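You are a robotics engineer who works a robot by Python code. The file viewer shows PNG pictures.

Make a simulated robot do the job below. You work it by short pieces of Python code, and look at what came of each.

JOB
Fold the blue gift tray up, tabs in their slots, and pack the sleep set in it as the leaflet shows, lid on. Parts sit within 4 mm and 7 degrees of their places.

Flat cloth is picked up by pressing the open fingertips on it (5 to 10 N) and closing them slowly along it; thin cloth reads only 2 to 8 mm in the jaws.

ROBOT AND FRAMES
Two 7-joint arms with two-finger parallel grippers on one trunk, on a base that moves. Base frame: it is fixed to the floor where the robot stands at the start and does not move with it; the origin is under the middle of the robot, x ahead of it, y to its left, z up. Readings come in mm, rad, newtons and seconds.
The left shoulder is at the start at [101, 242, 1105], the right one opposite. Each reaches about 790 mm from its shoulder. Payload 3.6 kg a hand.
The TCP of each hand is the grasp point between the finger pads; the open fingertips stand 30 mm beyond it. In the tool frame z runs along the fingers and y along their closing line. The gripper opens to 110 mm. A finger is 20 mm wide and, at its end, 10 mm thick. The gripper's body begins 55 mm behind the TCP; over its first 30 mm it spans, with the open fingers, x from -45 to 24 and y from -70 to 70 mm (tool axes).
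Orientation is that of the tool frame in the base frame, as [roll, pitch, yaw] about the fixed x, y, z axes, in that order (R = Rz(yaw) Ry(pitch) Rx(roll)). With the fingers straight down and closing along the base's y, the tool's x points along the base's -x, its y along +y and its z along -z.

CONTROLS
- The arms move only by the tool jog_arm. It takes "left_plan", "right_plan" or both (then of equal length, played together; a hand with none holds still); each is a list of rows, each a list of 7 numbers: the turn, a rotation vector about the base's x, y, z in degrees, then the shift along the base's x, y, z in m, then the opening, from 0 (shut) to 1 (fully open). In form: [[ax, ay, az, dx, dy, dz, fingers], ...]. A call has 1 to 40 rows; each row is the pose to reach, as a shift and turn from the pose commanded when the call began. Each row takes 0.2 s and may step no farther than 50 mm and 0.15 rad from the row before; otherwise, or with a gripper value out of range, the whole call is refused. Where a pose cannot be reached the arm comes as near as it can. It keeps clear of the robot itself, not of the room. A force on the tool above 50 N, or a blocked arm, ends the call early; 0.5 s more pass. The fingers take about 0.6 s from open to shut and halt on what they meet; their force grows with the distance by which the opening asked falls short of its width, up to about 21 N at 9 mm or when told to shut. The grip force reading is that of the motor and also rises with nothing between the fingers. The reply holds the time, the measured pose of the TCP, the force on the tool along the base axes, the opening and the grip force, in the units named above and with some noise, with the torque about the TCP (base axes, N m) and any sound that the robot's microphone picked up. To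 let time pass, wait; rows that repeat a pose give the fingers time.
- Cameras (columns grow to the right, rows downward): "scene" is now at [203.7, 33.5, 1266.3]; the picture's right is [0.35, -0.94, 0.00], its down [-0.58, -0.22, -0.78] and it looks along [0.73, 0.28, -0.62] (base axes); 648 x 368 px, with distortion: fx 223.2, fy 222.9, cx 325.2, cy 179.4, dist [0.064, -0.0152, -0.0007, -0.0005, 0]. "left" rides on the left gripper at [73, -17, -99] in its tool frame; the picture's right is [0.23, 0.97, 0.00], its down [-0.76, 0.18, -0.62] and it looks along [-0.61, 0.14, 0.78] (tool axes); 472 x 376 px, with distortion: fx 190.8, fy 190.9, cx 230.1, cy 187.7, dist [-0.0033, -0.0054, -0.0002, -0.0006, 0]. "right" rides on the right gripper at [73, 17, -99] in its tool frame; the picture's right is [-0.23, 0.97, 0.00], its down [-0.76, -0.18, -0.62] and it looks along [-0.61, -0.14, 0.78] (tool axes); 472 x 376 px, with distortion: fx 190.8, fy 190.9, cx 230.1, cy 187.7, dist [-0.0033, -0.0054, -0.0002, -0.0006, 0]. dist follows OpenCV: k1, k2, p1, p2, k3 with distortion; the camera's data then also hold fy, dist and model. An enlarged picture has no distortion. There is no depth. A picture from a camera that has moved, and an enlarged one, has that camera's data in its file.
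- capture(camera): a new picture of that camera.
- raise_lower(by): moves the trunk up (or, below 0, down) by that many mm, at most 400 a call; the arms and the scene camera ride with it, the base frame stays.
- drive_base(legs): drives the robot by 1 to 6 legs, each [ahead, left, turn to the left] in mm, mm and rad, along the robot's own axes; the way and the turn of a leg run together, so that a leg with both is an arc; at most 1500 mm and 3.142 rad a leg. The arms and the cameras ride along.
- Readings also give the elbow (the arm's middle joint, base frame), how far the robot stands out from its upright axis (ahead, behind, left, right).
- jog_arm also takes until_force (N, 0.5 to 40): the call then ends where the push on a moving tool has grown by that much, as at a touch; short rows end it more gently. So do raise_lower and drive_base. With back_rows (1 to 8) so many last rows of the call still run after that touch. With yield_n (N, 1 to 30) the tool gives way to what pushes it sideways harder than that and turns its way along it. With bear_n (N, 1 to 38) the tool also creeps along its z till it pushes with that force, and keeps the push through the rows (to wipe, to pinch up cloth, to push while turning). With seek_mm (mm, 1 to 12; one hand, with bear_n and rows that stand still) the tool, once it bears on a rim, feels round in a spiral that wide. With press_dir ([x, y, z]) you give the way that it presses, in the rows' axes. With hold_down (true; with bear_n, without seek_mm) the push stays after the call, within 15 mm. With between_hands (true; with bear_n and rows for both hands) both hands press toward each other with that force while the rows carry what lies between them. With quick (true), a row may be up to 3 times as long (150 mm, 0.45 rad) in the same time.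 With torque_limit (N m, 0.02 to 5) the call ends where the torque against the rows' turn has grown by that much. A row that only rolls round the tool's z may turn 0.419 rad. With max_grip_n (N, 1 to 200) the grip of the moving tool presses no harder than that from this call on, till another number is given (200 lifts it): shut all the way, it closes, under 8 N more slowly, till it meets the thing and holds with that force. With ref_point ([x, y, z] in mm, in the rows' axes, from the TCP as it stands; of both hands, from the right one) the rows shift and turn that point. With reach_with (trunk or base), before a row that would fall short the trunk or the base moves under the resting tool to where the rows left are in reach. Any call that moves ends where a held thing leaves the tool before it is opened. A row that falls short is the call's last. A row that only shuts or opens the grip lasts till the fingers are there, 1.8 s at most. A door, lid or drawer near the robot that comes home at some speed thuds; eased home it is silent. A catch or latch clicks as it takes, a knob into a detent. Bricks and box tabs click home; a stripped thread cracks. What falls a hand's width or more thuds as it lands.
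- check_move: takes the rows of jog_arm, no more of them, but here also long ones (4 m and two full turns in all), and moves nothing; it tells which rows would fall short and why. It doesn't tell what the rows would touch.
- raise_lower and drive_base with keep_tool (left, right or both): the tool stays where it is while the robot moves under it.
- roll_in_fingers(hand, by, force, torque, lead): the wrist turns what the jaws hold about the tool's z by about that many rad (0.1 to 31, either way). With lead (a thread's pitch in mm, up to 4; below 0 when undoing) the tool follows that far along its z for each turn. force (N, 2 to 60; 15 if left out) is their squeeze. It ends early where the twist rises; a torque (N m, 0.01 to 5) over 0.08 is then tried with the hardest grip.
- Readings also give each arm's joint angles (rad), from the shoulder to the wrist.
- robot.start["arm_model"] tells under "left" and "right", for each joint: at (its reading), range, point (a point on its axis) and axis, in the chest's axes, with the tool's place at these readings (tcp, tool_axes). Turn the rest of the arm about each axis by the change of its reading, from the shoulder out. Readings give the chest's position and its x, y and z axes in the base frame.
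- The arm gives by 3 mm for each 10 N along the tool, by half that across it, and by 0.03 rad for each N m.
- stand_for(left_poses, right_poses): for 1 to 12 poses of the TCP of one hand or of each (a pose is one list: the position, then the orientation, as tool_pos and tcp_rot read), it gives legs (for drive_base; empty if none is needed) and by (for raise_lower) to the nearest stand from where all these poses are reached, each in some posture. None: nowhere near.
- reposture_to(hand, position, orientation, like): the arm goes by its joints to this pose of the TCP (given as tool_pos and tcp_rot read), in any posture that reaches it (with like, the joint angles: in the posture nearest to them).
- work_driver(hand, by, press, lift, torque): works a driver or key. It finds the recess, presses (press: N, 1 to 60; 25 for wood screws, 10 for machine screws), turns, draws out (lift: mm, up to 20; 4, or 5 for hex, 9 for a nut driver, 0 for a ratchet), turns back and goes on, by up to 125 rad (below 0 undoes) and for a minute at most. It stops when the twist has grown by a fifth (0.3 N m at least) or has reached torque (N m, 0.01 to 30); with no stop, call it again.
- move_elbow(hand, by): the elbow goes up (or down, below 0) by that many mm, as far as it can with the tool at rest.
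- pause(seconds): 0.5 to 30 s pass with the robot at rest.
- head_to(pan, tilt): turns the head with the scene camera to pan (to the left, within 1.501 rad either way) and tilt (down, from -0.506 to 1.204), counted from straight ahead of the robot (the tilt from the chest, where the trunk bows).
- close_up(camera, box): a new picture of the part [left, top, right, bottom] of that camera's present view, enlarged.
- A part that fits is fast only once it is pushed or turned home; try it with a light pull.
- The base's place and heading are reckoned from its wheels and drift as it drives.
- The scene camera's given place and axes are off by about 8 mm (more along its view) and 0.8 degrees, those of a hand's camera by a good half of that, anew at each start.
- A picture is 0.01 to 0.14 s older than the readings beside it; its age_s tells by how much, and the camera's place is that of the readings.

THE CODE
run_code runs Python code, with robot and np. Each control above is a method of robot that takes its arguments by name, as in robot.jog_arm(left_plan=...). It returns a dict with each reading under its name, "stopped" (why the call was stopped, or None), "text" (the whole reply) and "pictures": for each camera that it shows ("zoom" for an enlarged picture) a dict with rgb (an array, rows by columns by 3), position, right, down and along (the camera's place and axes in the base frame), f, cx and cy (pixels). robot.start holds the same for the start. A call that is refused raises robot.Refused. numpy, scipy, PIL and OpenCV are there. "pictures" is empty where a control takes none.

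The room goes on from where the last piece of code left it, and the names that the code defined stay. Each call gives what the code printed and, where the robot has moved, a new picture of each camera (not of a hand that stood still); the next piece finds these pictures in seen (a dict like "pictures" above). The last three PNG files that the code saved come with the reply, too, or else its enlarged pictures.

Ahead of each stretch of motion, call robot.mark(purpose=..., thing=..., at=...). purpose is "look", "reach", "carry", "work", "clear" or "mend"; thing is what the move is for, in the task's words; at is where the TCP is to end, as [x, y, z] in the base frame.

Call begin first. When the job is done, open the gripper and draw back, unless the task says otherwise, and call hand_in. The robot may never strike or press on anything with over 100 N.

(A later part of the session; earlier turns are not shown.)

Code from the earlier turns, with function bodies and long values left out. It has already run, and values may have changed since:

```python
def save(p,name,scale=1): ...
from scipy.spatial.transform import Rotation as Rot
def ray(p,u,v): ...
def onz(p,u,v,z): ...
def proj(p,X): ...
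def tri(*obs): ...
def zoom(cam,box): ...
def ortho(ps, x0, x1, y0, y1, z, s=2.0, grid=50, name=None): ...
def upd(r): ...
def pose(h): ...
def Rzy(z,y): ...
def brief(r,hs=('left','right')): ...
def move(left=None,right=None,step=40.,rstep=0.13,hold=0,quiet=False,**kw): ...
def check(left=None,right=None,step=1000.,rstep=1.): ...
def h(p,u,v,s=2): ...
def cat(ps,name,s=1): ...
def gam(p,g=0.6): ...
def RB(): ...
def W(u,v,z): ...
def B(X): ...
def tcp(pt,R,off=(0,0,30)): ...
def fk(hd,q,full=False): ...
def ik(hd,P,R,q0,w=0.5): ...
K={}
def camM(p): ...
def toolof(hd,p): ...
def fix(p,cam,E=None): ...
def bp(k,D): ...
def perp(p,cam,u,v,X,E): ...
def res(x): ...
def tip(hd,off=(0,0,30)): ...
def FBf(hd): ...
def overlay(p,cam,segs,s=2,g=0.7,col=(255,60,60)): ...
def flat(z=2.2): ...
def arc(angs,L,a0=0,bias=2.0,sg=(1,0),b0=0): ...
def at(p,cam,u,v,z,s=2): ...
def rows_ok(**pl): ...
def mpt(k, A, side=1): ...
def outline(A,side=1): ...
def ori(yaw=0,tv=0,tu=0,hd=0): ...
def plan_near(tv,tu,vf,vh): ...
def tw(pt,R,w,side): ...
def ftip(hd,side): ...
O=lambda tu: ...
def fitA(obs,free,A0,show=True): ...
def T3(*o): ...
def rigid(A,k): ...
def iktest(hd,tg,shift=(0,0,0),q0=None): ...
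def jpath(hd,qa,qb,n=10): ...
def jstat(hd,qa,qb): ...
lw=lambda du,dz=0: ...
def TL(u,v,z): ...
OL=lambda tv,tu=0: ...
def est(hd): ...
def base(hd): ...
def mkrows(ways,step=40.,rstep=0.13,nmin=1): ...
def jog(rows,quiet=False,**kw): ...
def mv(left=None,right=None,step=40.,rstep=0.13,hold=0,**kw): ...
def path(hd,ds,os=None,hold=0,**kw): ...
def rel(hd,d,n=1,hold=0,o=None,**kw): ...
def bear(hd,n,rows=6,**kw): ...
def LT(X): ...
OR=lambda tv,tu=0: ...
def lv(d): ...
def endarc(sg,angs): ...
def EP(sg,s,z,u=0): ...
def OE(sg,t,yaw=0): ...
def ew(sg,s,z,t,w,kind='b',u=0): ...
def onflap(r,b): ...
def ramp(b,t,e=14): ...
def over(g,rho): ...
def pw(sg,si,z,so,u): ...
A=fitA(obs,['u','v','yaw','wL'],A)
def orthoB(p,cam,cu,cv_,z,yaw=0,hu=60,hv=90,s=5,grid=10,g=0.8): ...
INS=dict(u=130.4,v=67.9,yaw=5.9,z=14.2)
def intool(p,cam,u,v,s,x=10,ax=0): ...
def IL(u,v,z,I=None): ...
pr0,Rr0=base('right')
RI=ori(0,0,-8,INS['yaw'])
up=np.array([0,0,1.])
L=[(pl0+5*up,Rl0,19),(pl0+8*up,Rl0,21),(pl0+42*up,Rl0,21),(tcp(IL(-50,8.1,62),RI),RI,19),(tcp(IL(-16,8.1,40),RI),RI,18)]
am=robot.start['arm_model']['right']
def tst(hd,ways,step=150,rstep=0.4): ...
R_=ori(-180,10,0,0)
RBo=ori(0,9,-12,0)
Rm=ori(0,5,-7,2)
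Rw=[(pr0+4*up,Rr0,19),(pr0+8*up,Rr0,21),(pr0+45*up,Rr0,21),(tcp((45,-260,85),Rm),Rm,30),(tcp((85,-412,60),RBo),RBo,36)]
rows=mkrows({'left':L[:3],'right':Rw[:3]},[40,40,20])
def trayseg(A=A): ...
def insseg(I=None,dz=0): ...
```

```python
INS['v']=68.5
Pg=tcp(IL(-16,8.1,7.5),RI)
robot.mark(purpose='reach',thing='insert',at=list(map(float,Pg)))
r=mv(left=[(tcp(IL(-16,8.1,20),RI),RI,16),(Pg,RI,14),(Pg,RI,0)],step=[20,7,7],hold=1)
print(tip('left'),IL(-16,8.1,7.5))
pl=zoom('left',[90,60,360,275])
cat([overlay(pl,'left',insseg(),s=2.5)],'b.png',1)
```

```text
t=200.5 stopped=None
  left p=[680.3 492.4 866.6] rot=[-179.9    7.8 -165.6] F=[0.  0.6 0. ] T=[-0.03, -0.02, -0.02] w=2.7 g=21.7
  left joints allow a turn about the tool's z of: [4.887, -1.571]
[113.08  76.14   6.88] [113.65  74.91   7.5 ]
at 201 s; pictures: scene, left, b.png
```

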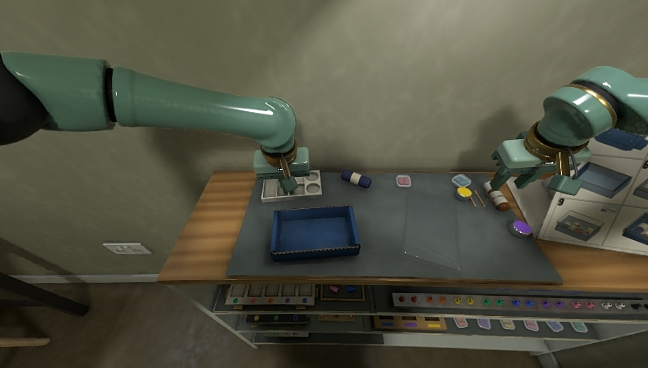

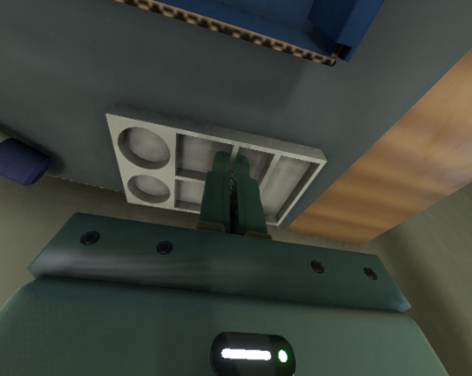

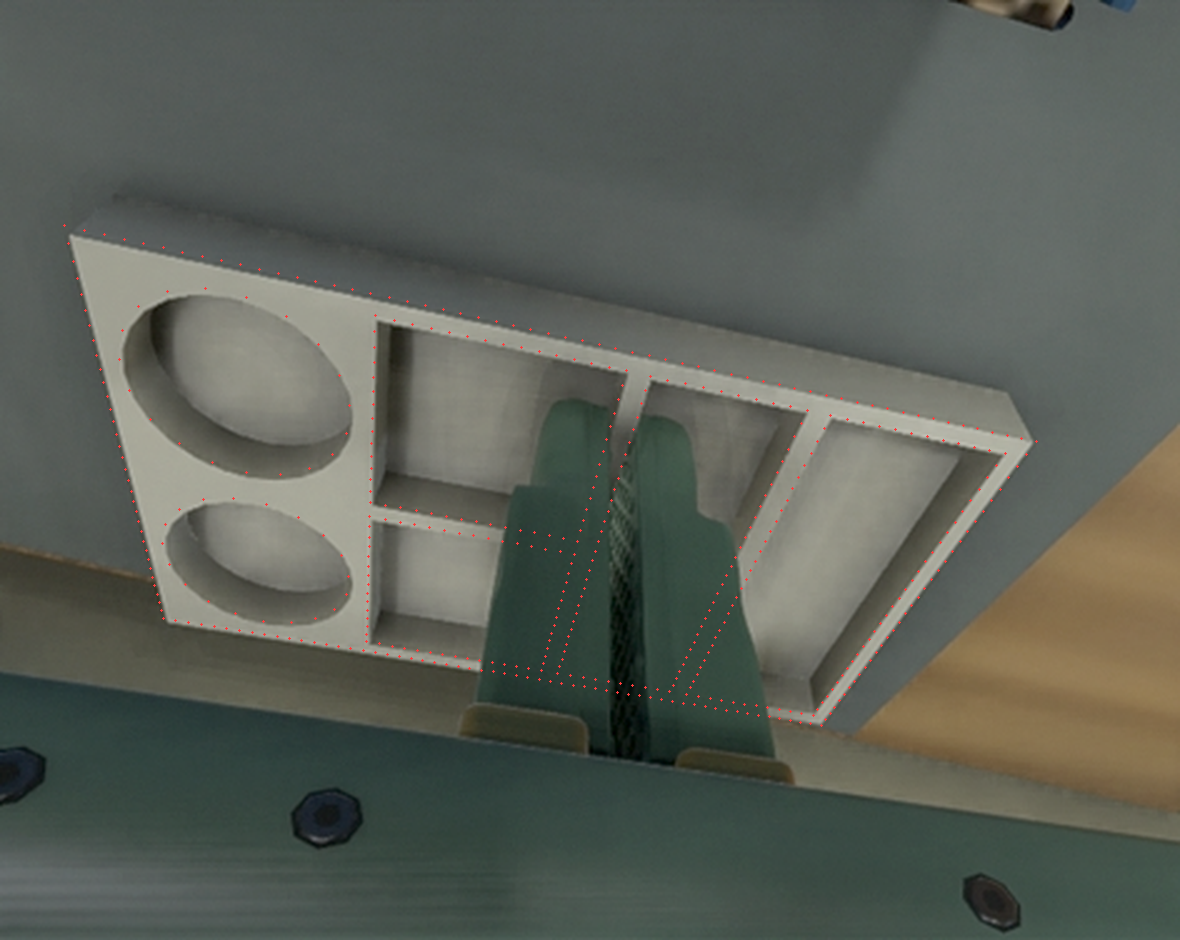

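```python
from scipy.optimize import least_squares
def fitbox(obs,p,cam,s,x0,free=(0,1,2,3),hu=42.8,hv=73.0):
    # x=(u,v,z,yaw,rx,ry); obs: list of ((lu,lv,lz),(px,py))
    q=fix(p,cam); x0=np.array(x0,float)
    def full(y): x=x0.copy(); x[list(free)]=y; return x
    def res(y):
        x=full(y); R_=Rot.from_euler('xyz',[x[4],x[5],x[3]],degrees=True)
        X=np.array([W(*(R_.apply(l)+x[:3])) for l,_ in obs]); return (((proj(q,X)+.5)*s-.5)-np.array([o for _,o in obs])).ravel()
    o=least_squares(res,x0[list(free)]); return full(o.x).round(2),np.abs(o.fun).max().round(1)
ob=[((-42.8,-73,0),(69,235)),((-42.8,73,0),(1031,440)),((42.8,-73,0),(167,624)),((42.8,73,0),(820,725))]
x,e=fitbox(ob,pl,'left',2.5,[130,68,14.2,6,0,0],(0,1,2,3)); print(x,e, fitbox(ob,pl,'left',2.5,[130,68,14.2,6,0,0],(0,1,3)))
def inhand(hd,Pb,yaw):
    p,R=pose(hd); return (R.inv().apply(W(*Pb)-p), R.inv()*RB()*Rot.from_euler('z',yaw,degrees=True))
def forobj(H,Pb,yaw,Rx=None):
    Ro=RB()*Rot.from_euler('z',yaw,degrees=True)*(Rx if Rx is not None else Rot.identity()); R=Ro*H[1].inv(); return W(*Pb)-R.apply(H[0]),R
def objnow(hd,H):
    p,R=pose(hd); return B(p+R.apply(H[0])).round(2),(RB().inv()*R*H[1]).as_euler('xyz',degrees=True).round(2)
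HI=inhand('left',x[:3],x[3])
A['u']+=0.2; A['v']+=0.4
w1=forobj(HI,(x[0]-2,x[1],x[2]+25),x[3]); w2=forobj(HI,(x[0]-28,x[1]-12,68),x[3]); w3=forobj(HI,(A['u']+12,A['v']+5,70),A['yaw']); w4=forobj(HI,(A['u'],A['v'],62),A['yaw'])
robot.mark(purpose='carry',thing='insert into the tray',at=list(map(float,w4[0])))
r=mv(left=[(*w,0) for w in(w1,w2,w3,w4)],step=[14,24,30,10])
print(objnow('left',HI),A['u'],A['v'],A['yaw'])
pl=zoom('left',[60,20,390,283]); ps=zoom('scene',[255,180,375,270])
o_,e_=objnow('left',HI); I2=dict(u=o_[0],v=o_[1],z=o_[2],yaw=e_[2])
cat([overlay(pl,'left',insseg(I2)+trayseg(),s=2.5)],'b.png',1); cat([overlay(ps,'scene',insseg(I2)+trayseg(),s=2)],'a.png',1)
```

```text
[131.42  68.74  13.81   6.39   0.     0.  ] 2.2 (array([131.25,  68.76,  14.2 ,   6.37,   0.  ,   0.  ]), np.float64(2.5))
t=203.0 stopped=None
  left p=[545.4 409.  914.8] rot=[-179.9    7.7 -166.8] F=[ 0.1 -0.8 -0.5] T=[0.01, -0.02, 0.01] w=2.7 g=21.1
  left joints allow a turn about the tool's z of: [5.934, -1.745]
(array([-14.21,   4.91,  61.95]), array([0.  , 0.17, 5.13])) -13.844675277876249 3.8926689873978453 4.8686714987389665
at 203 s; pictures: scene, left, b.png, a.png
```

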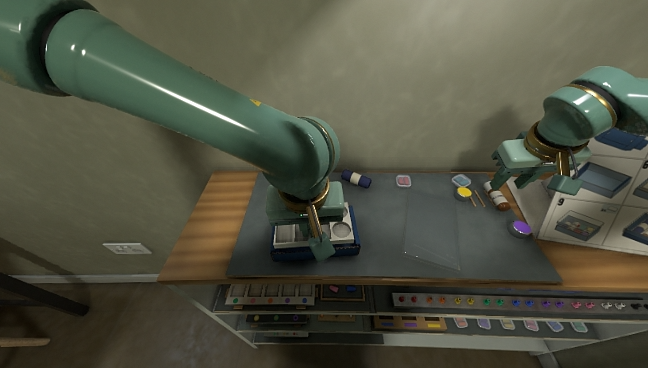

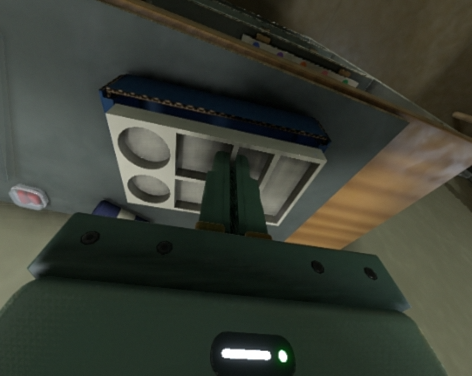

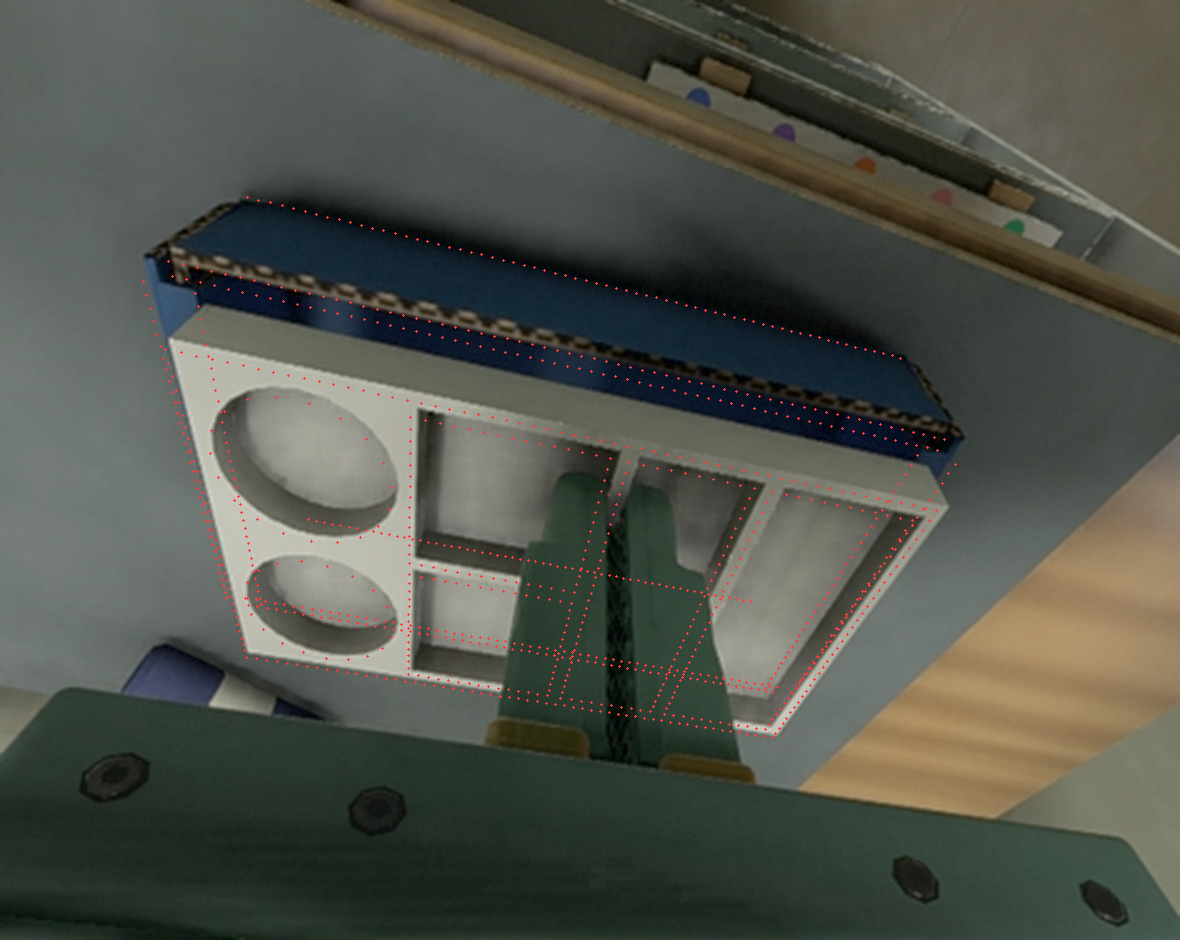

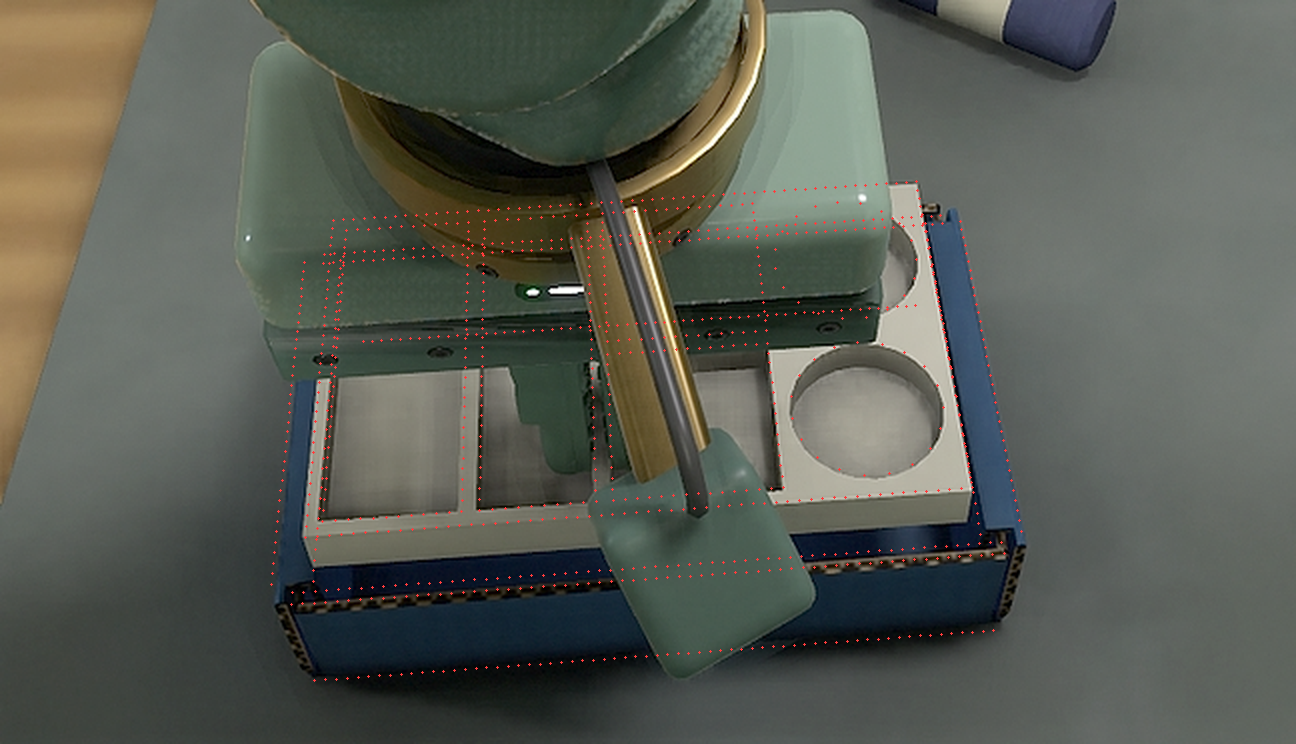

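```python
A['v']=3.6
ws=[forobj(HI,(A['u'],A['v']-0.6,z),A['yaw']-0.1) for z in(57,30,14.5)]
robot.mark(purpose='carry',thing='insert down into the tray',at=list(map(float,ws[-1][0])))
r=mv(left=[(*w,0) for w in ws],step=[5,5,3],until_force=4)
print(objnow('left',HI))
pl=zoom('left',[40,20,400,300])
o_,e_=objnow('left',HI); I2=dict(u=o_[0],v=o_[1],z=o_[2],yaw=e_[2])
cat([overlay(pl,'left',insseg(I2),s=2.5)],'b.png',1)
```

```text
t=206.5 stopped=stopped in row 14 (left hand): the force on the tool changed by as much as was asked; the commanded pose now lies on the row's line, as far along as the tool got
  left p=[545.5 406.3 868.5] rot=[ 180.     7.9 -167.5] F=[-2.1  0.5  1.5] T=[0.02, 0.08, -0.01] w=2.7 g=20.8
  left joints allow a turn about the tool's z of: [5.411, -1.396] | stopped in row 14 (left hand): the force on the tool changed by as much as was asked; the commanded pose now lies on the row's line, as far along as the tool got
(array([-14.49,   2.04,  15.71]), array([ 0.12, -0.06,  4.52]))
at 207 s; pictures: scene, left, b.png
```

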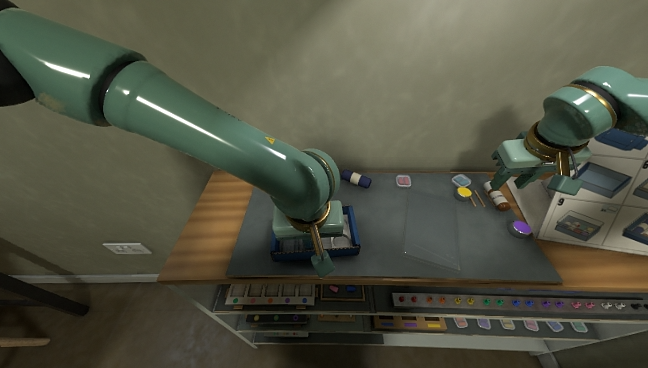

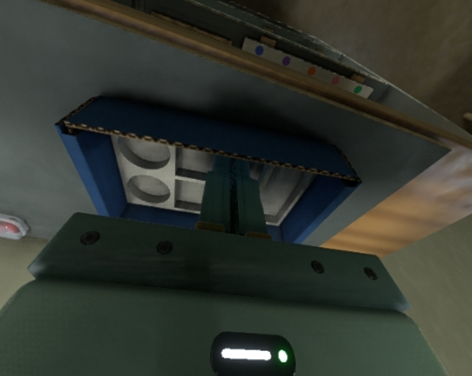

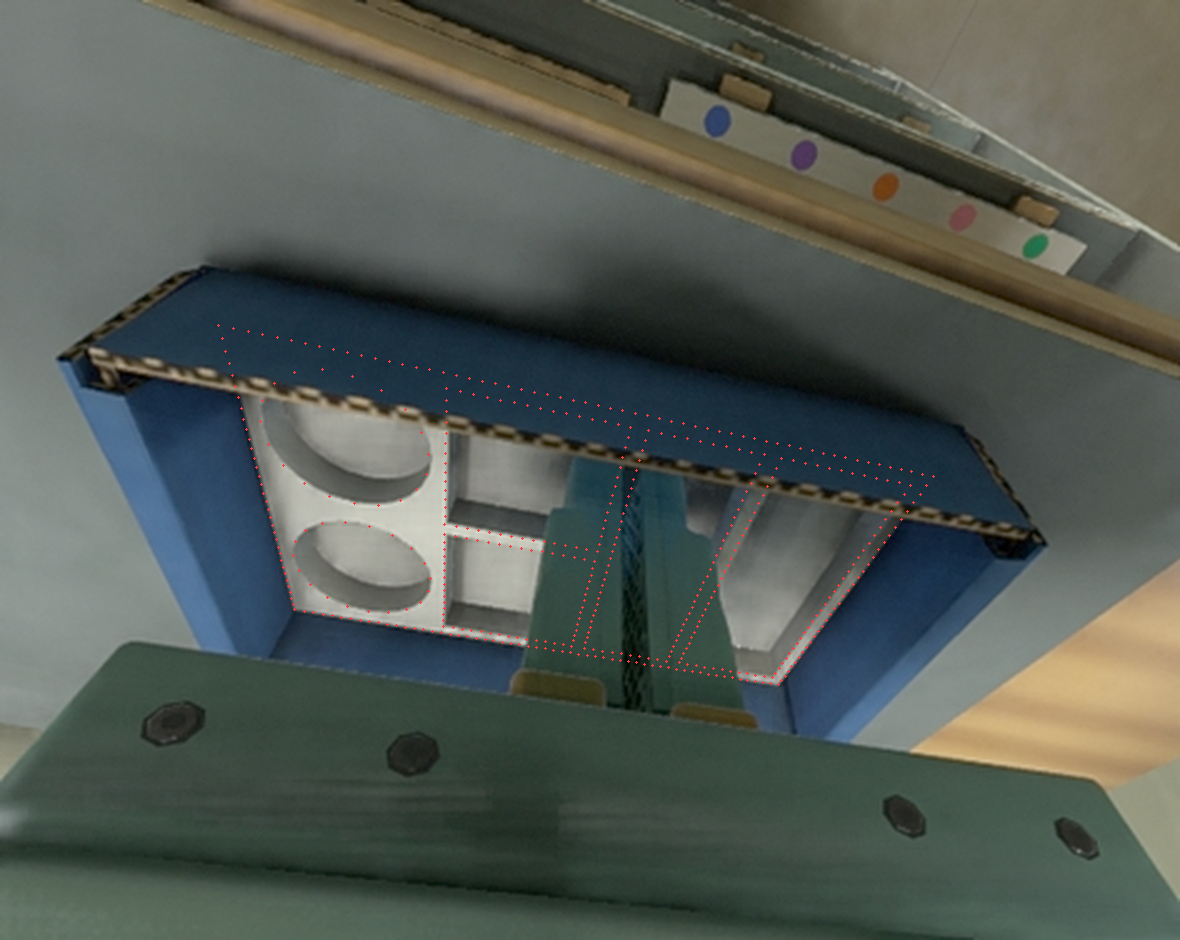

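```python
INS=dict(u=-14.5,v=2.0,z=16.3,yaw=4.5)
def cylseg(c,ang,r,L,p,cam,rings=(-1,1)):
    c=np.array(c,float); ax=np.array([np.cos(np.radians(ang)),np.sin(np.radians(ang)),0]); n1=np.array([-ax[1],ax[0],0]); n2=np.array([0,0,1.])
    sg=[[c+ax*k*L/2+r*(n1*np.cos(t)+n2*np.sin(t)) for t in np.linspace(0,2*np.pi,25)] for k in rings]
    e=B(fix(p,cam)['position'])-c; e-=ax*(e@ax); dd=np.linalg.norm(e); e/=dd; f=np.cross(ax,e)
    for s_ in(1,-1):
        o=r*(e*r/dd+s_*f*np.sqrt(1-(r/dd)**2)); sg.append([c+o-ax*L/2,c+o+ax*L/2])
    return sg
ROLL=dict(c=(146,-94.8,14.2),ang=60,r=13.9,L=76)
def crop(im,box): return im[box[1]:box[3],box[0]:box[2]]
ims=[crop(overlay(K['s_roll'],'scene',cylseg(**ROLL,p=K['s_roll'],cam='scene'),s=2.5),(130,200,730,640)),crop(overlay(K['r_roll'],'right',cylseg(**ROLL,p=K['r_roll'],cam='right'),s=2.5),(580,280,1130,720)),overlay(K['l_roll'],'left',cylseg(**ROLL,p=K['l_roll'],cam='left'),s=1.15)]
cat(ims,'a.png',1)
BOT=dict(c=(96,-419.6,12.2),ang=0,r=11.6,L=76)
ims=[crop(overlay(K['s_right'],'scene',cylseg(**BOT,p=K['s_right'],cam='scene'),s=2.5),(650,150,1130,640)),crop(overlay(K['r_right'],'right',cylseg(**BOT,p=K['r_right'],cam='right'),s=2.5),(320,380,780,860)),crop(overlay(K['r_b'],'right',cylseg(**BOT,p=K['r_b'],cam='right'),s=2.5),(150,150,600,720))]
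cat(ims,'b.png',1)
```

```text
at 207 s; pictures: a.png, b.png
```

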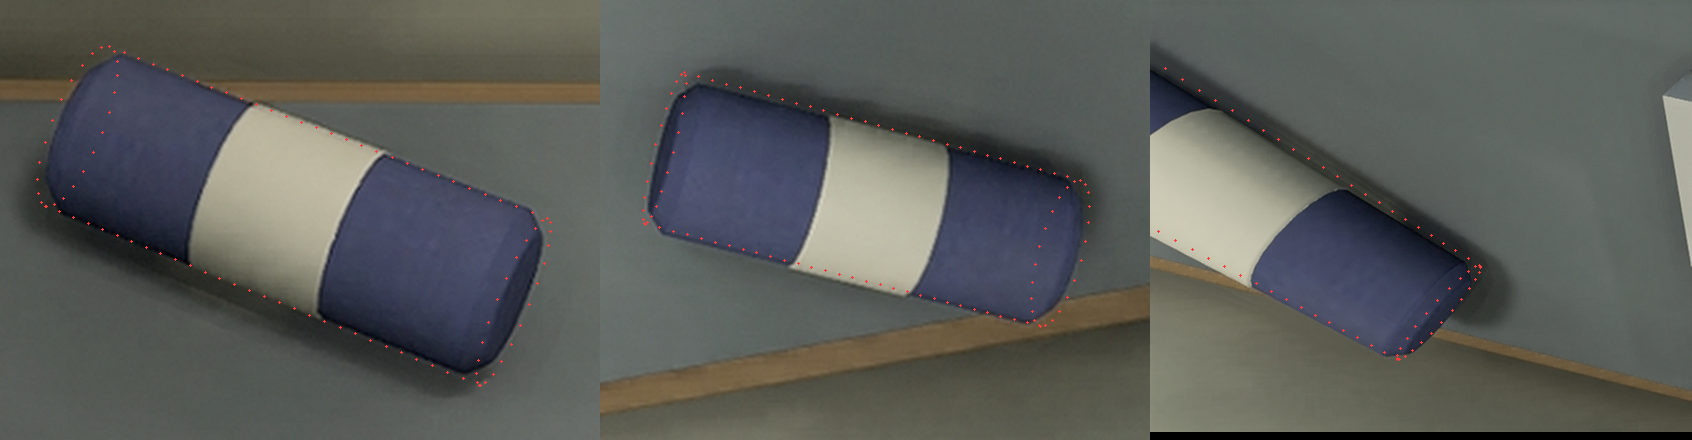

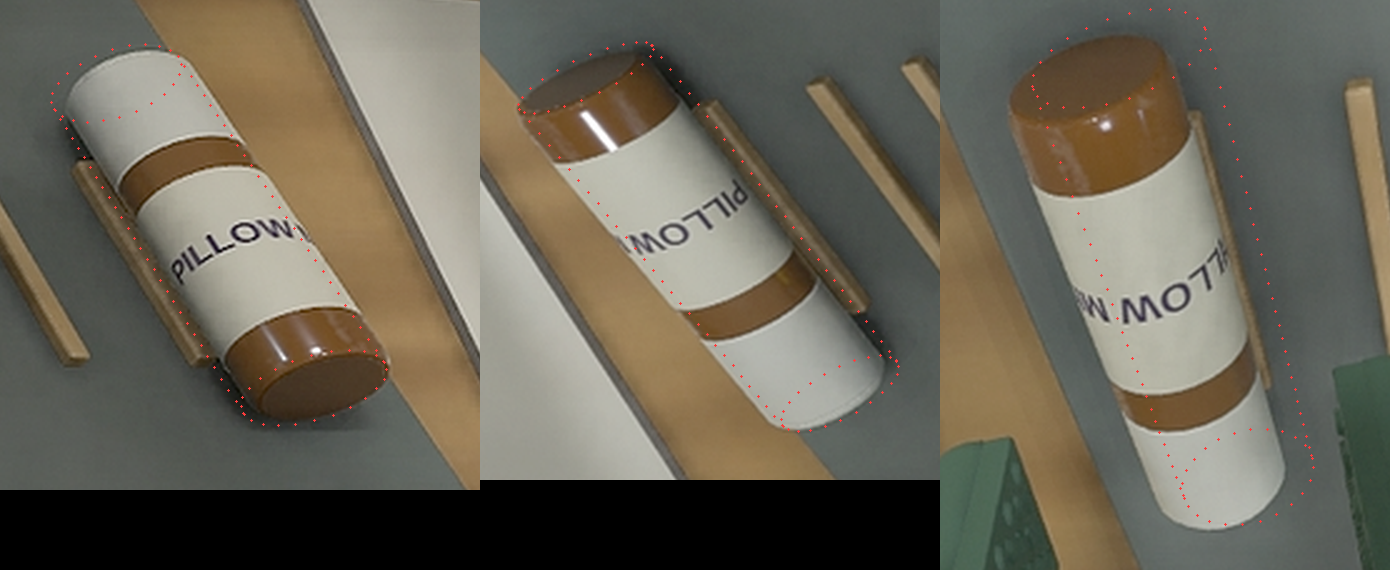

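```python
rb=(K['r_b'],'right')
print('yellow',T3((K['s_right'],'scene',256,172,1.3),(K['r_right'],'right',1307-842,311,1.3),(*rb,606,303,1.7)), at(*rb,606,303,18,1.7))
print('bottom',T3((K['s_right'],'scene',504,277,1.3),(K['r_right'],'right',1061-842,238,1.3),(*rb,203,155,1.7)))
print('rail',T3((K['s_right'],'scene',377,263,1.3),(K['r_right'],'right',1186-842,242,1.3),(*rb,387,160,1.7)))
print('board corner',T3((K['s_right'],'scene',390,53,1.3),(K['r_right'],'right',1226-842,484,1.3),(*rb,254,524,1.7)), at(*rb,254,524,0.3,1.7))
BOT=dict(c=(98.3,-424.4,11.6),ang=0,r=11.3,L=75.5)
ims=[crop(overlay(K['s_right'],'scene',cylseg(**BOT,p=K['s_right'],cam='scene'),s=2.5),(650,150,1130,640)),crop(overlay(K['r_right'],'right',cylseg(**BOT,p=K['r_right'],cam='right'),s=2.5),(320,380,780,860)),crop(overlay(K['r_b'],'right',cylseg(**BOT,p=K['r_b'],cam='right'),s=2.5),(150,150,600,720))]
cat(ims,'b.png',1)
cat([orthoB(*rb,110,-385,18,0,70,60,6),orthoB(*rb,110,-385,8,0,70,60,6)],'a.png',1)
```

```text
yellow (array([ 103.5, -350.6,   17.1]), [0.3, 1.1, 1.2]) [ 104.3  -350.85   18.  ]
bottom (array([  60.9, -424.7,    8.8]), [0.7, 1.3, 0.8])
rail (array([  75.4, -391.3,   -1.7]), [0.1, 0.2, 0.2])
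board corner (array([ 188.3, -450.8,   -3.6]), [0.8, 0.9, 1.5]) [ 185.76 -450.2     0.3 ]
at 207 s; pictures: b.png, a.png
```

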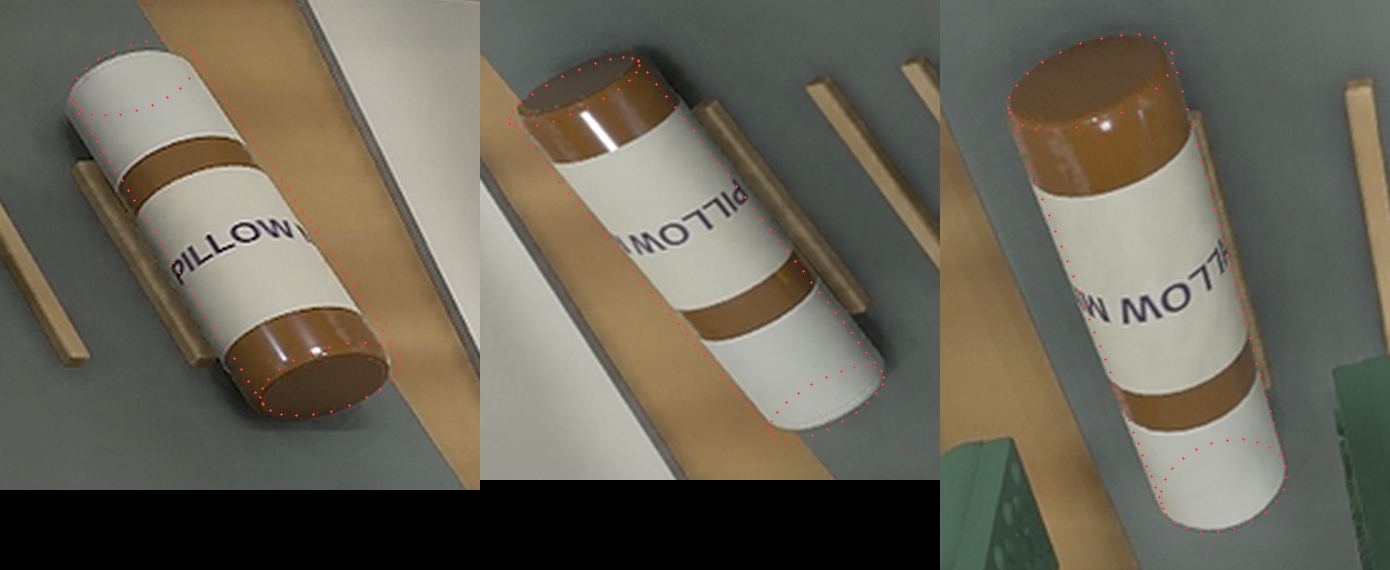

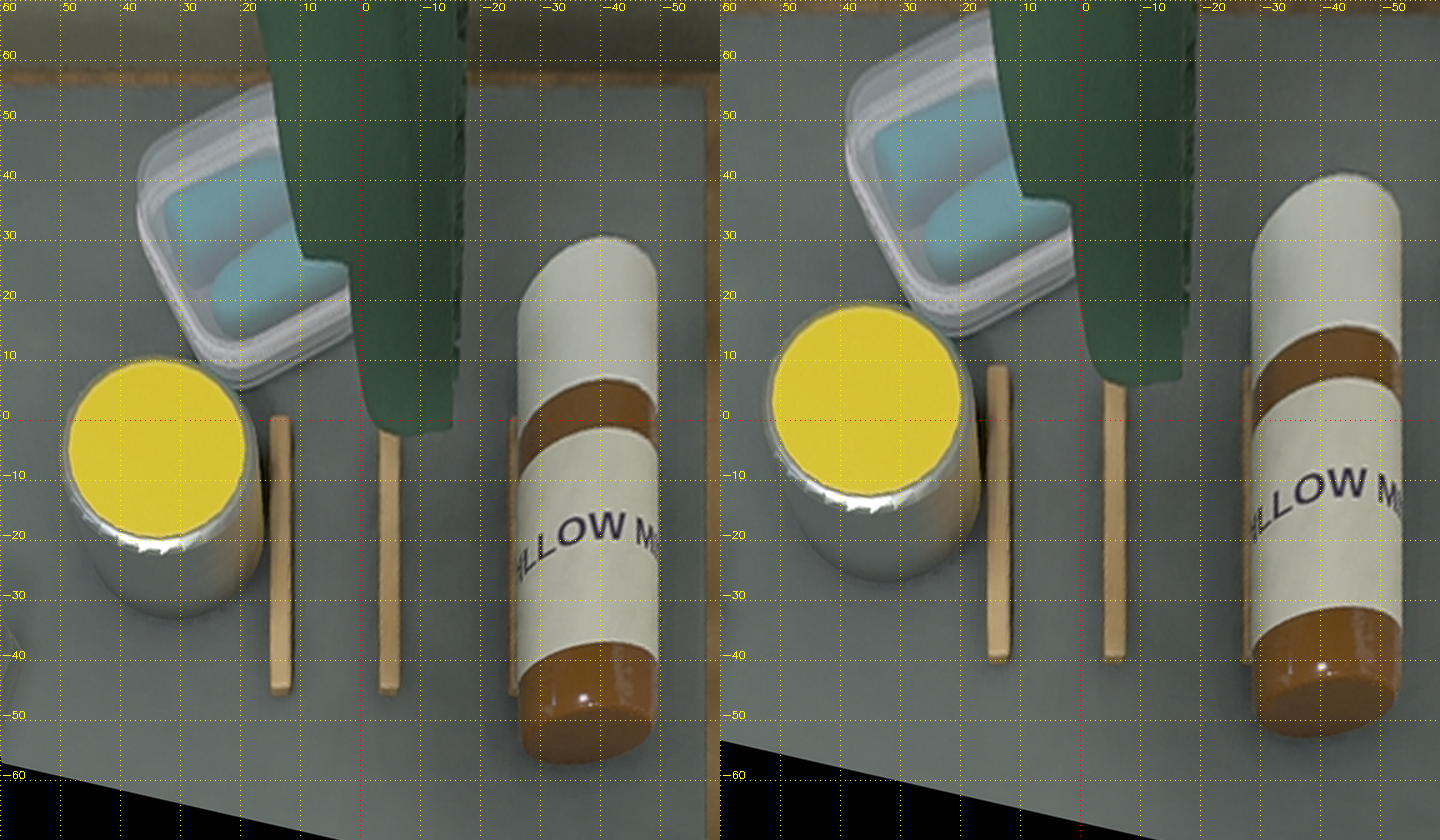

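```python
ROLL=dict(c=(147,-94.8,13.9),ang=60,r=13.6,L=75)
RR=ori(0,16,-15,60); RBo=ori(0,11,-12,0)
def backoff(P,R,d): return P-R.apply([0,0,d])
Proll=tcp(ROLL['c'],RR,(0,0,28)); Pbot=tcp(BOT['c'],RBo,(0,0,27.5))
pl0,Rl0=base('left')
robot.mark(purpose='clear',thing='insert',at=list(map(float,pl0+48*up)))
r=mv(left=[(pl0+0.5*up,Rl0,9),(pl0+2*up,Rl0,12),(pl0+48*up,Rl0,14)],step=[10,10,24])
Rmid=ori(0,8,-12,32)
robot.mark(purpose='reach',thing='roll (left hand) and bottle (right hand)',at=list(map(float,backoff(Proll,RR,26))))
pr0,Rr0=base('right')
r=mv(left=[(tcp((55,-45,72),Rmid),Rmid,28),(backoff(Proll,RR,26),RR,38)],right=[(backoff(Pbot,RBo,36),RBo,35),(backoff(Pbot,RBo,18),RBo,33)],step=[32,28],rstep=0.12)
pl=zoom('left',[110,50,360,250]); pr=zoom('right',[130,50,380,250]); ps=zoom('scene',[255,195,375,270]); K['s_tray2']=ps; K['r_b2']=pr
cat([overlay(pl,'left',cylseg(**ROLL,p=pl,cam='left'),s=1.7),overlay(pr,'right',cylseg(**BOT,p=pr,cam='right'),s=1.7)],'b.png',1); cat([overlay(ps,'scene',insseg(),s=2)],'a.png',1)
```

```text
t=208.0 stopped=None
  left p=[545.7 407.1 917.3] rot=[ 180.     7.8 -167.5] F=[-0.4  0.  -0.3] T=[0.01, -0.03, -0.01] w=13.3 g=0.1
  left joints allow a turn about the tool's z of: [5.934, -1.745]
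t=210.7 stopped=None
  left p=[725.2 321.8 893.7] rot=[-163.9   14.8 -111.6] F=[0.6 1.4 0.3] T=[-0.02, 0.02, -0.05] w=38.8 g=0.1
  right p=[730.9   3.9 886.4] rot=[-169.2   11.7 -171.7] F=[-0.9 -0.1 -1.1] T=[-0.01, 0.01, -0.01] w=33.0 g=0.1
  left joints allow a turn about the tool's z of: [5.76, -0.349] | right joints allow a turn about the tool's z of: [6.283, -0.349]
at 211 s; pictures: scene, right, left, b.png, a.png
```

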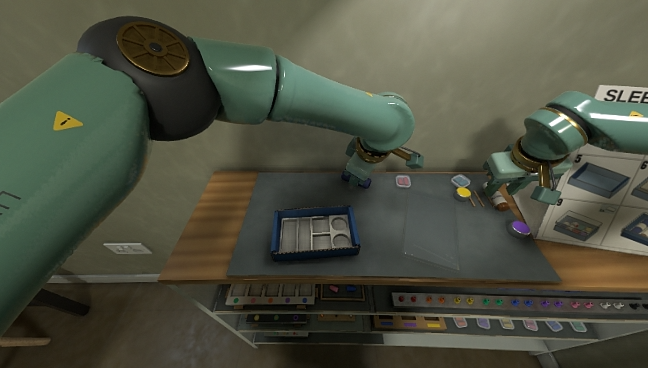

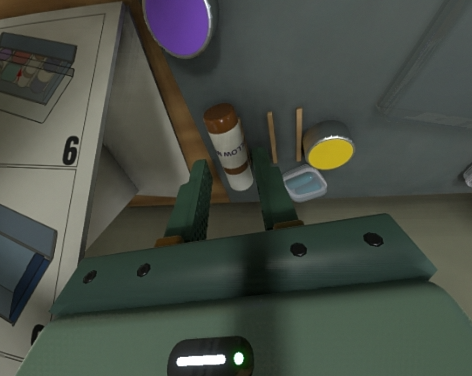

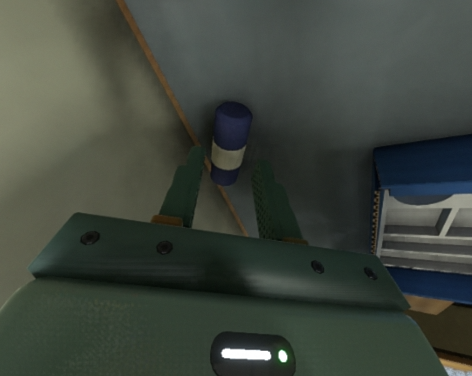

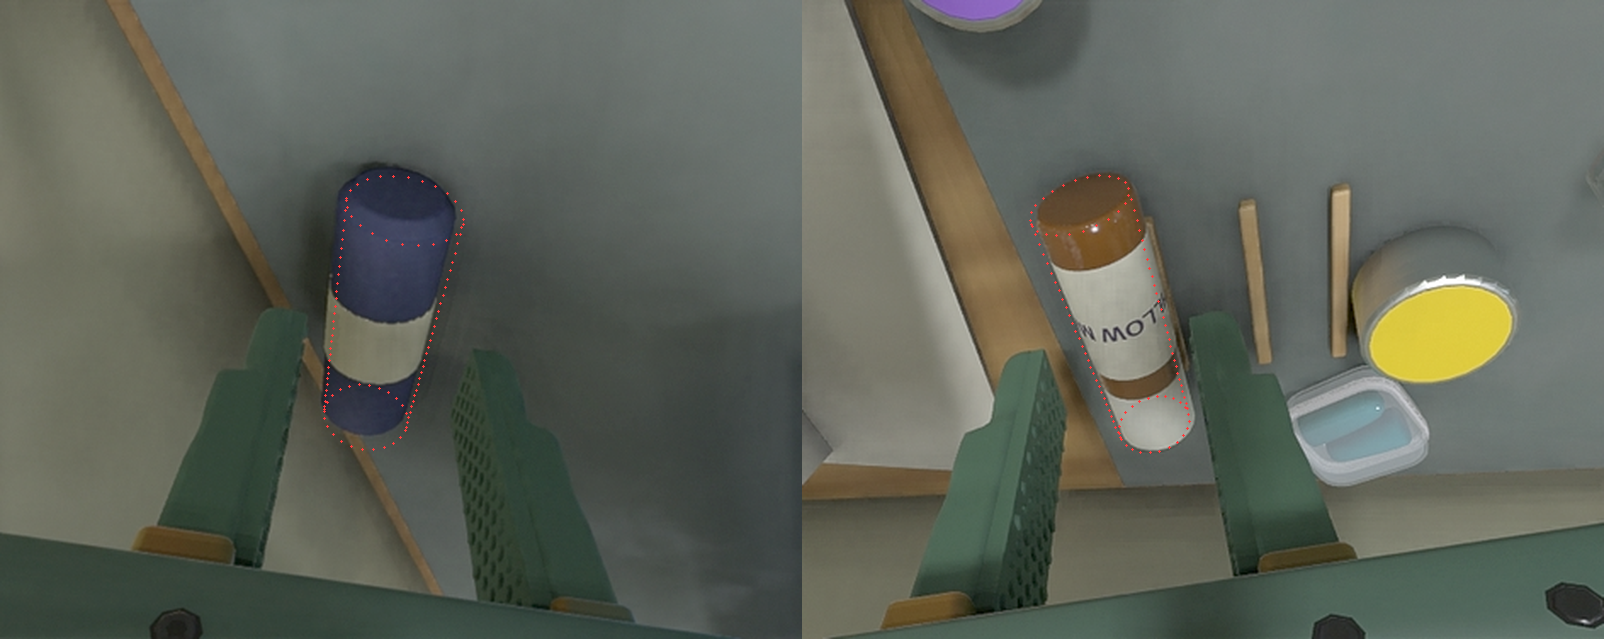

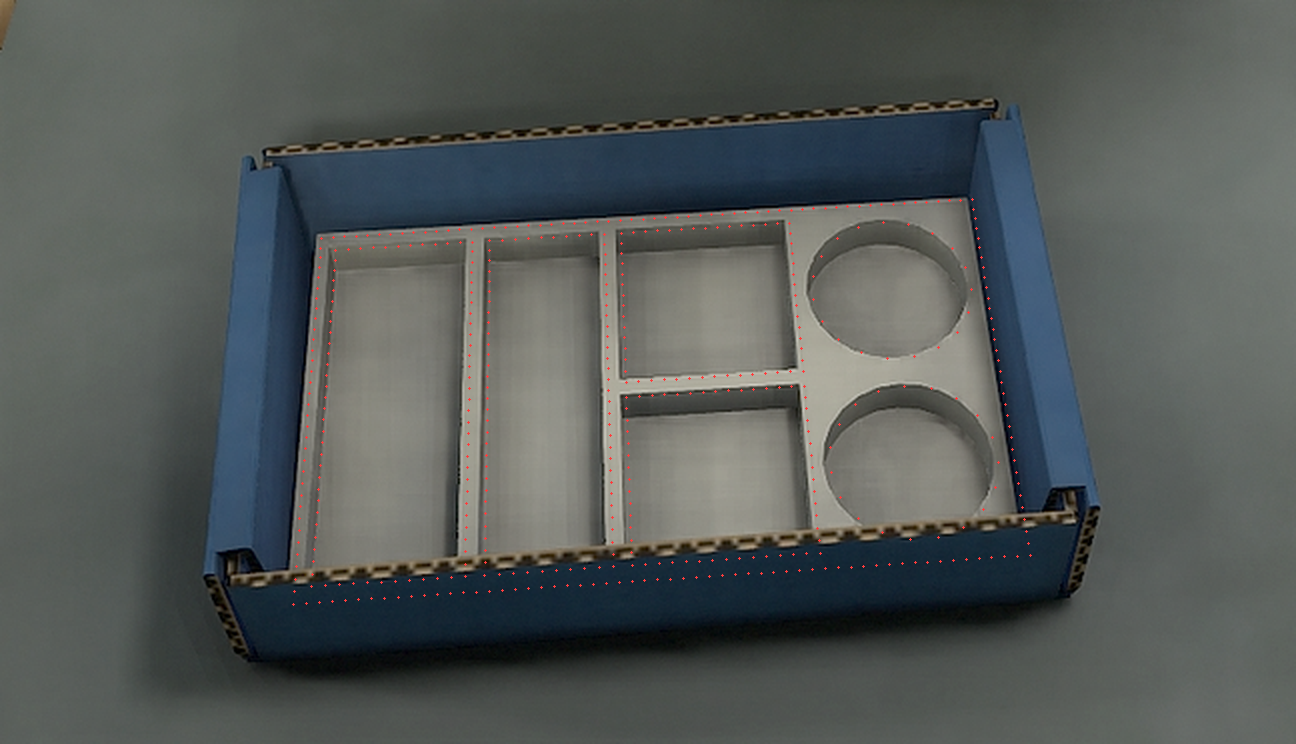

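```python
INS.update(u=-13.9,v=2.7,yaw=4.6,z=16.5)
ROLL['c']=(147,-96.8,14.7); BOT['c']=(98.3,-423.6,11.6)
Proll=tcp(ROLL['c'],RR,(0,0,27.6)); Pbot=tcp(BOT['c'],RBo,(0,0,27.3))
robot.mark(purpose='reach',thing='roll (left hand) and bottle (right hand)',at=list(map(float,Proll)))
r=mv(left=[(backoff(Proll,RR,10),RR,35),(Proll,RR,32),(Proll,RR,24),(Proll,RR,12)],right=[(backoff(Pbot,RBo,7),RBo,31),(Pbot,RBo,28),(Pbot,RBo,20),(Pbot,RBo,8)],step=[16,6,6,6],hold=2)
pl=zoom('left',[140,70,330,222]); pr=zoom('right',[140,70,330,222])
print(tip('left',(0,0,27.6)),tip('right',(0,0,27.3)))
cat([overlay(pl,'left',cylseg(**ROLL,p=pl,cam='left'),s=1.7),overlay(pr,'right',cylseg(**BOT,p=pr,cam='right'),s=1.7)],'b.png',1)
```

```text
t=213.2 stopped=None
  left p=[733.2 323.1 871.4] rot=[-164.3   14.9 -111.7] F=[-0.8 -0.1  3. ] T=[0.02, -0.03, -0.02] w=27.8 g=19.6
  right p=[735.9  -0.3 869. ] rot=[-169.1   11.8 -172.1] F=[0.6 0.  0.3] T=[0.01, -0.01, 0.0] w=21.7 g=20.8
  left joints allow a turn about the tool's z of: [5.76, -0.349] | right joints allow a turn about the tool's z of: [6.283, -0.349]
[147.14 -97.18  15.73] [  99.31 -425.02   12.76]
at 213 s; pictures: scene, right, left, b.png
```

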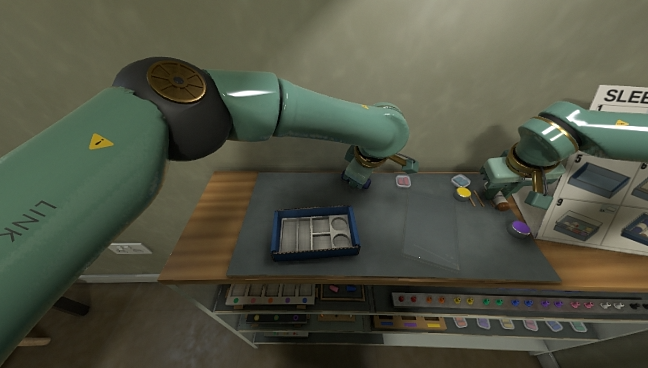

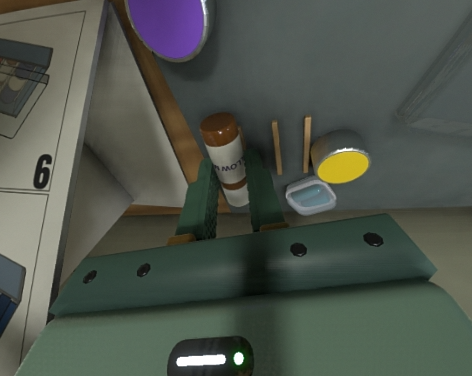

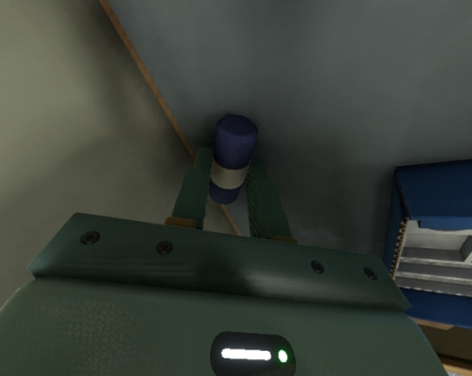

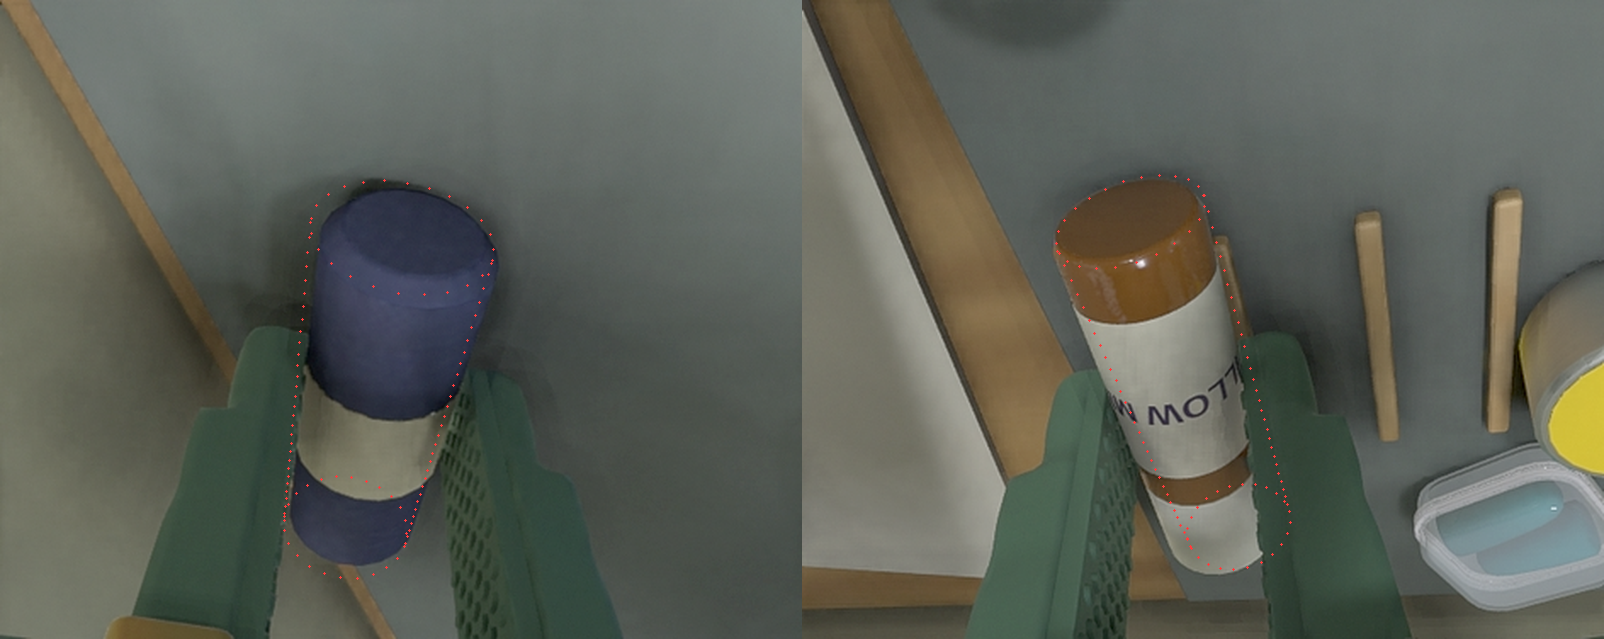

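```python
def cylH(hd,c):
    p,R=pose(hd); y=R.apply([0,1,0]); ax=np.cross(y,[0,0,1.]); ax/=np.linalg.norm(ax)
    o=R.inv().apply(W(*c)-p); o[1]=0; return o,R.inv().apply(ax)
def cylpose(H,Pb,yaw,tv=0):
    ax=H[1]; Mt=np.stack([ax,[0,1,0],np.cross(ax,[0,1,0])],1)
    R=RB()*Rot.from_euler('z',yaw,degrees=True)*Rot.from_euler('x',-tv,degrees=True)*Rot.from_matrix(Mt).inv()
    return W(*Pb)-R.apply(H[0]),R
def cylnow(hd,H):
    p,R=pose(hd); ax=RB().inv().apply(R.apply(H[1])); return B(p+R.apply(H[0])).round(2),np.degrees(np.arctan2(ax[1],ax[0])).round(2),np.degrees(np.arcsin(ax[2])).round(2)
e1_=at(pl,'left',406,232,14.7,1.7); e2_=at(pr,'right',1128-802,219,11.6,1.7); print(e1_,e2_)
def cen(hd,e,L):
    p,R=pose(hd); y=RB().inv().apply(R.apply([0,1,0])); ax=np.cross(y,[0,0,1.]); ax/=np.linalg.norm(ax); return e+ax*L/2
cr=cen('left',e1_,75); cb=cen('right',e2_,75.5); print(cr,cb)
HR=cylH('left',cr); HB=cylH('right',cb); print(HR,HB)
pl0,Rl0=base('left'); pr0,Rr0=base('right')
wl=cylpose(HR,IL(0,51,66),INS['yaw']); wlm=cylpose(HR,(60,-15,80),30,8); wl2=cylpose(HR,IL(0,51,60),INS['yaw'])
wr=cylpose(HB,(40,-215,85),2,3); wrm=cylpose(HB,(75,-350,80),0,8); wr2=cylpose(HB,(35,-200,85),2,3)
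robot.mark(purpose='carry',thing='roll to its pocket, bottle toward the tray',at=list(map(float,wl2[0])))
r=mv(left=[(backoff(pl0,Rl0,12)+6*up,Rl0,0),(backoff(pl0,Rl0,30)+20*up,Rl0,0),(*wlm,0),(*wl,0),(*wl2,0)],right=[(backoff(pr0,Rr0,12)+6*up,Rr0,0),(backoff(pr0,Rr0,30)+15*up,Rr0,0),(*wrm,0),(*wr,0),(*wr2,0)],step=[18,30,35,35,20],rstep=0.12)
c_,an,pi_=cylnow('left',HR); print(c_,an,pi_, IL(0,51,60))
pl=zoom('left',[110,50,360,250]); ps=zoom('scene',[250,180,350,270])
cat([overlay(pl,'left',cylseg(c_,an,13.6,75,pl,'left')+insseg(),s=2.4)],'b.png',1); cat([overlay(ps,'scene',cylseg(c_,an,13.6,75,ps,'scene')+insseg(),s=2.2)],'a.png',1)
```

```text
[ 127.67 -129.42   14.7 ] [  60.51 -423.69   11.6 ]
[148.67 -98.35  14.7 ] [  98.22 -425.34   11.6 ]
(array([ 0.51,  0.  , 29.01]), array([-0.96,  0.  ,  0.27])) (array([ 1.3 ,  0.  , 28.25]), array([-0.98,  0.  ,  0.21]))
t=216.1 stopped=None
  left p=[549.4 450.2 916.3] rot=[-180.    15.5 -167.2] F=[ 1.1 -0.1  0.6] T=[0.0, 0.0, 0.0] w=27.7 g=19.3
  right p=[638.3 210.9 942. ] rot=[-176.8   12.3 -169.1] F=[-0.2 -1.2 -0.3] T=[-0.02, 0.01, -0.01] w=21.7 g=20.6
  left joints allow a turn about the tool's z of: [5.76, -0.873] | right joints allow a turn about the tool's z of: [5.76, -0.698]
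[-19.32  53.18  58.21] 4.55 0.08 [-17.99  53.54  60.  ]
at 216 s; pictures: scene, right, left, b.png, a.png
```

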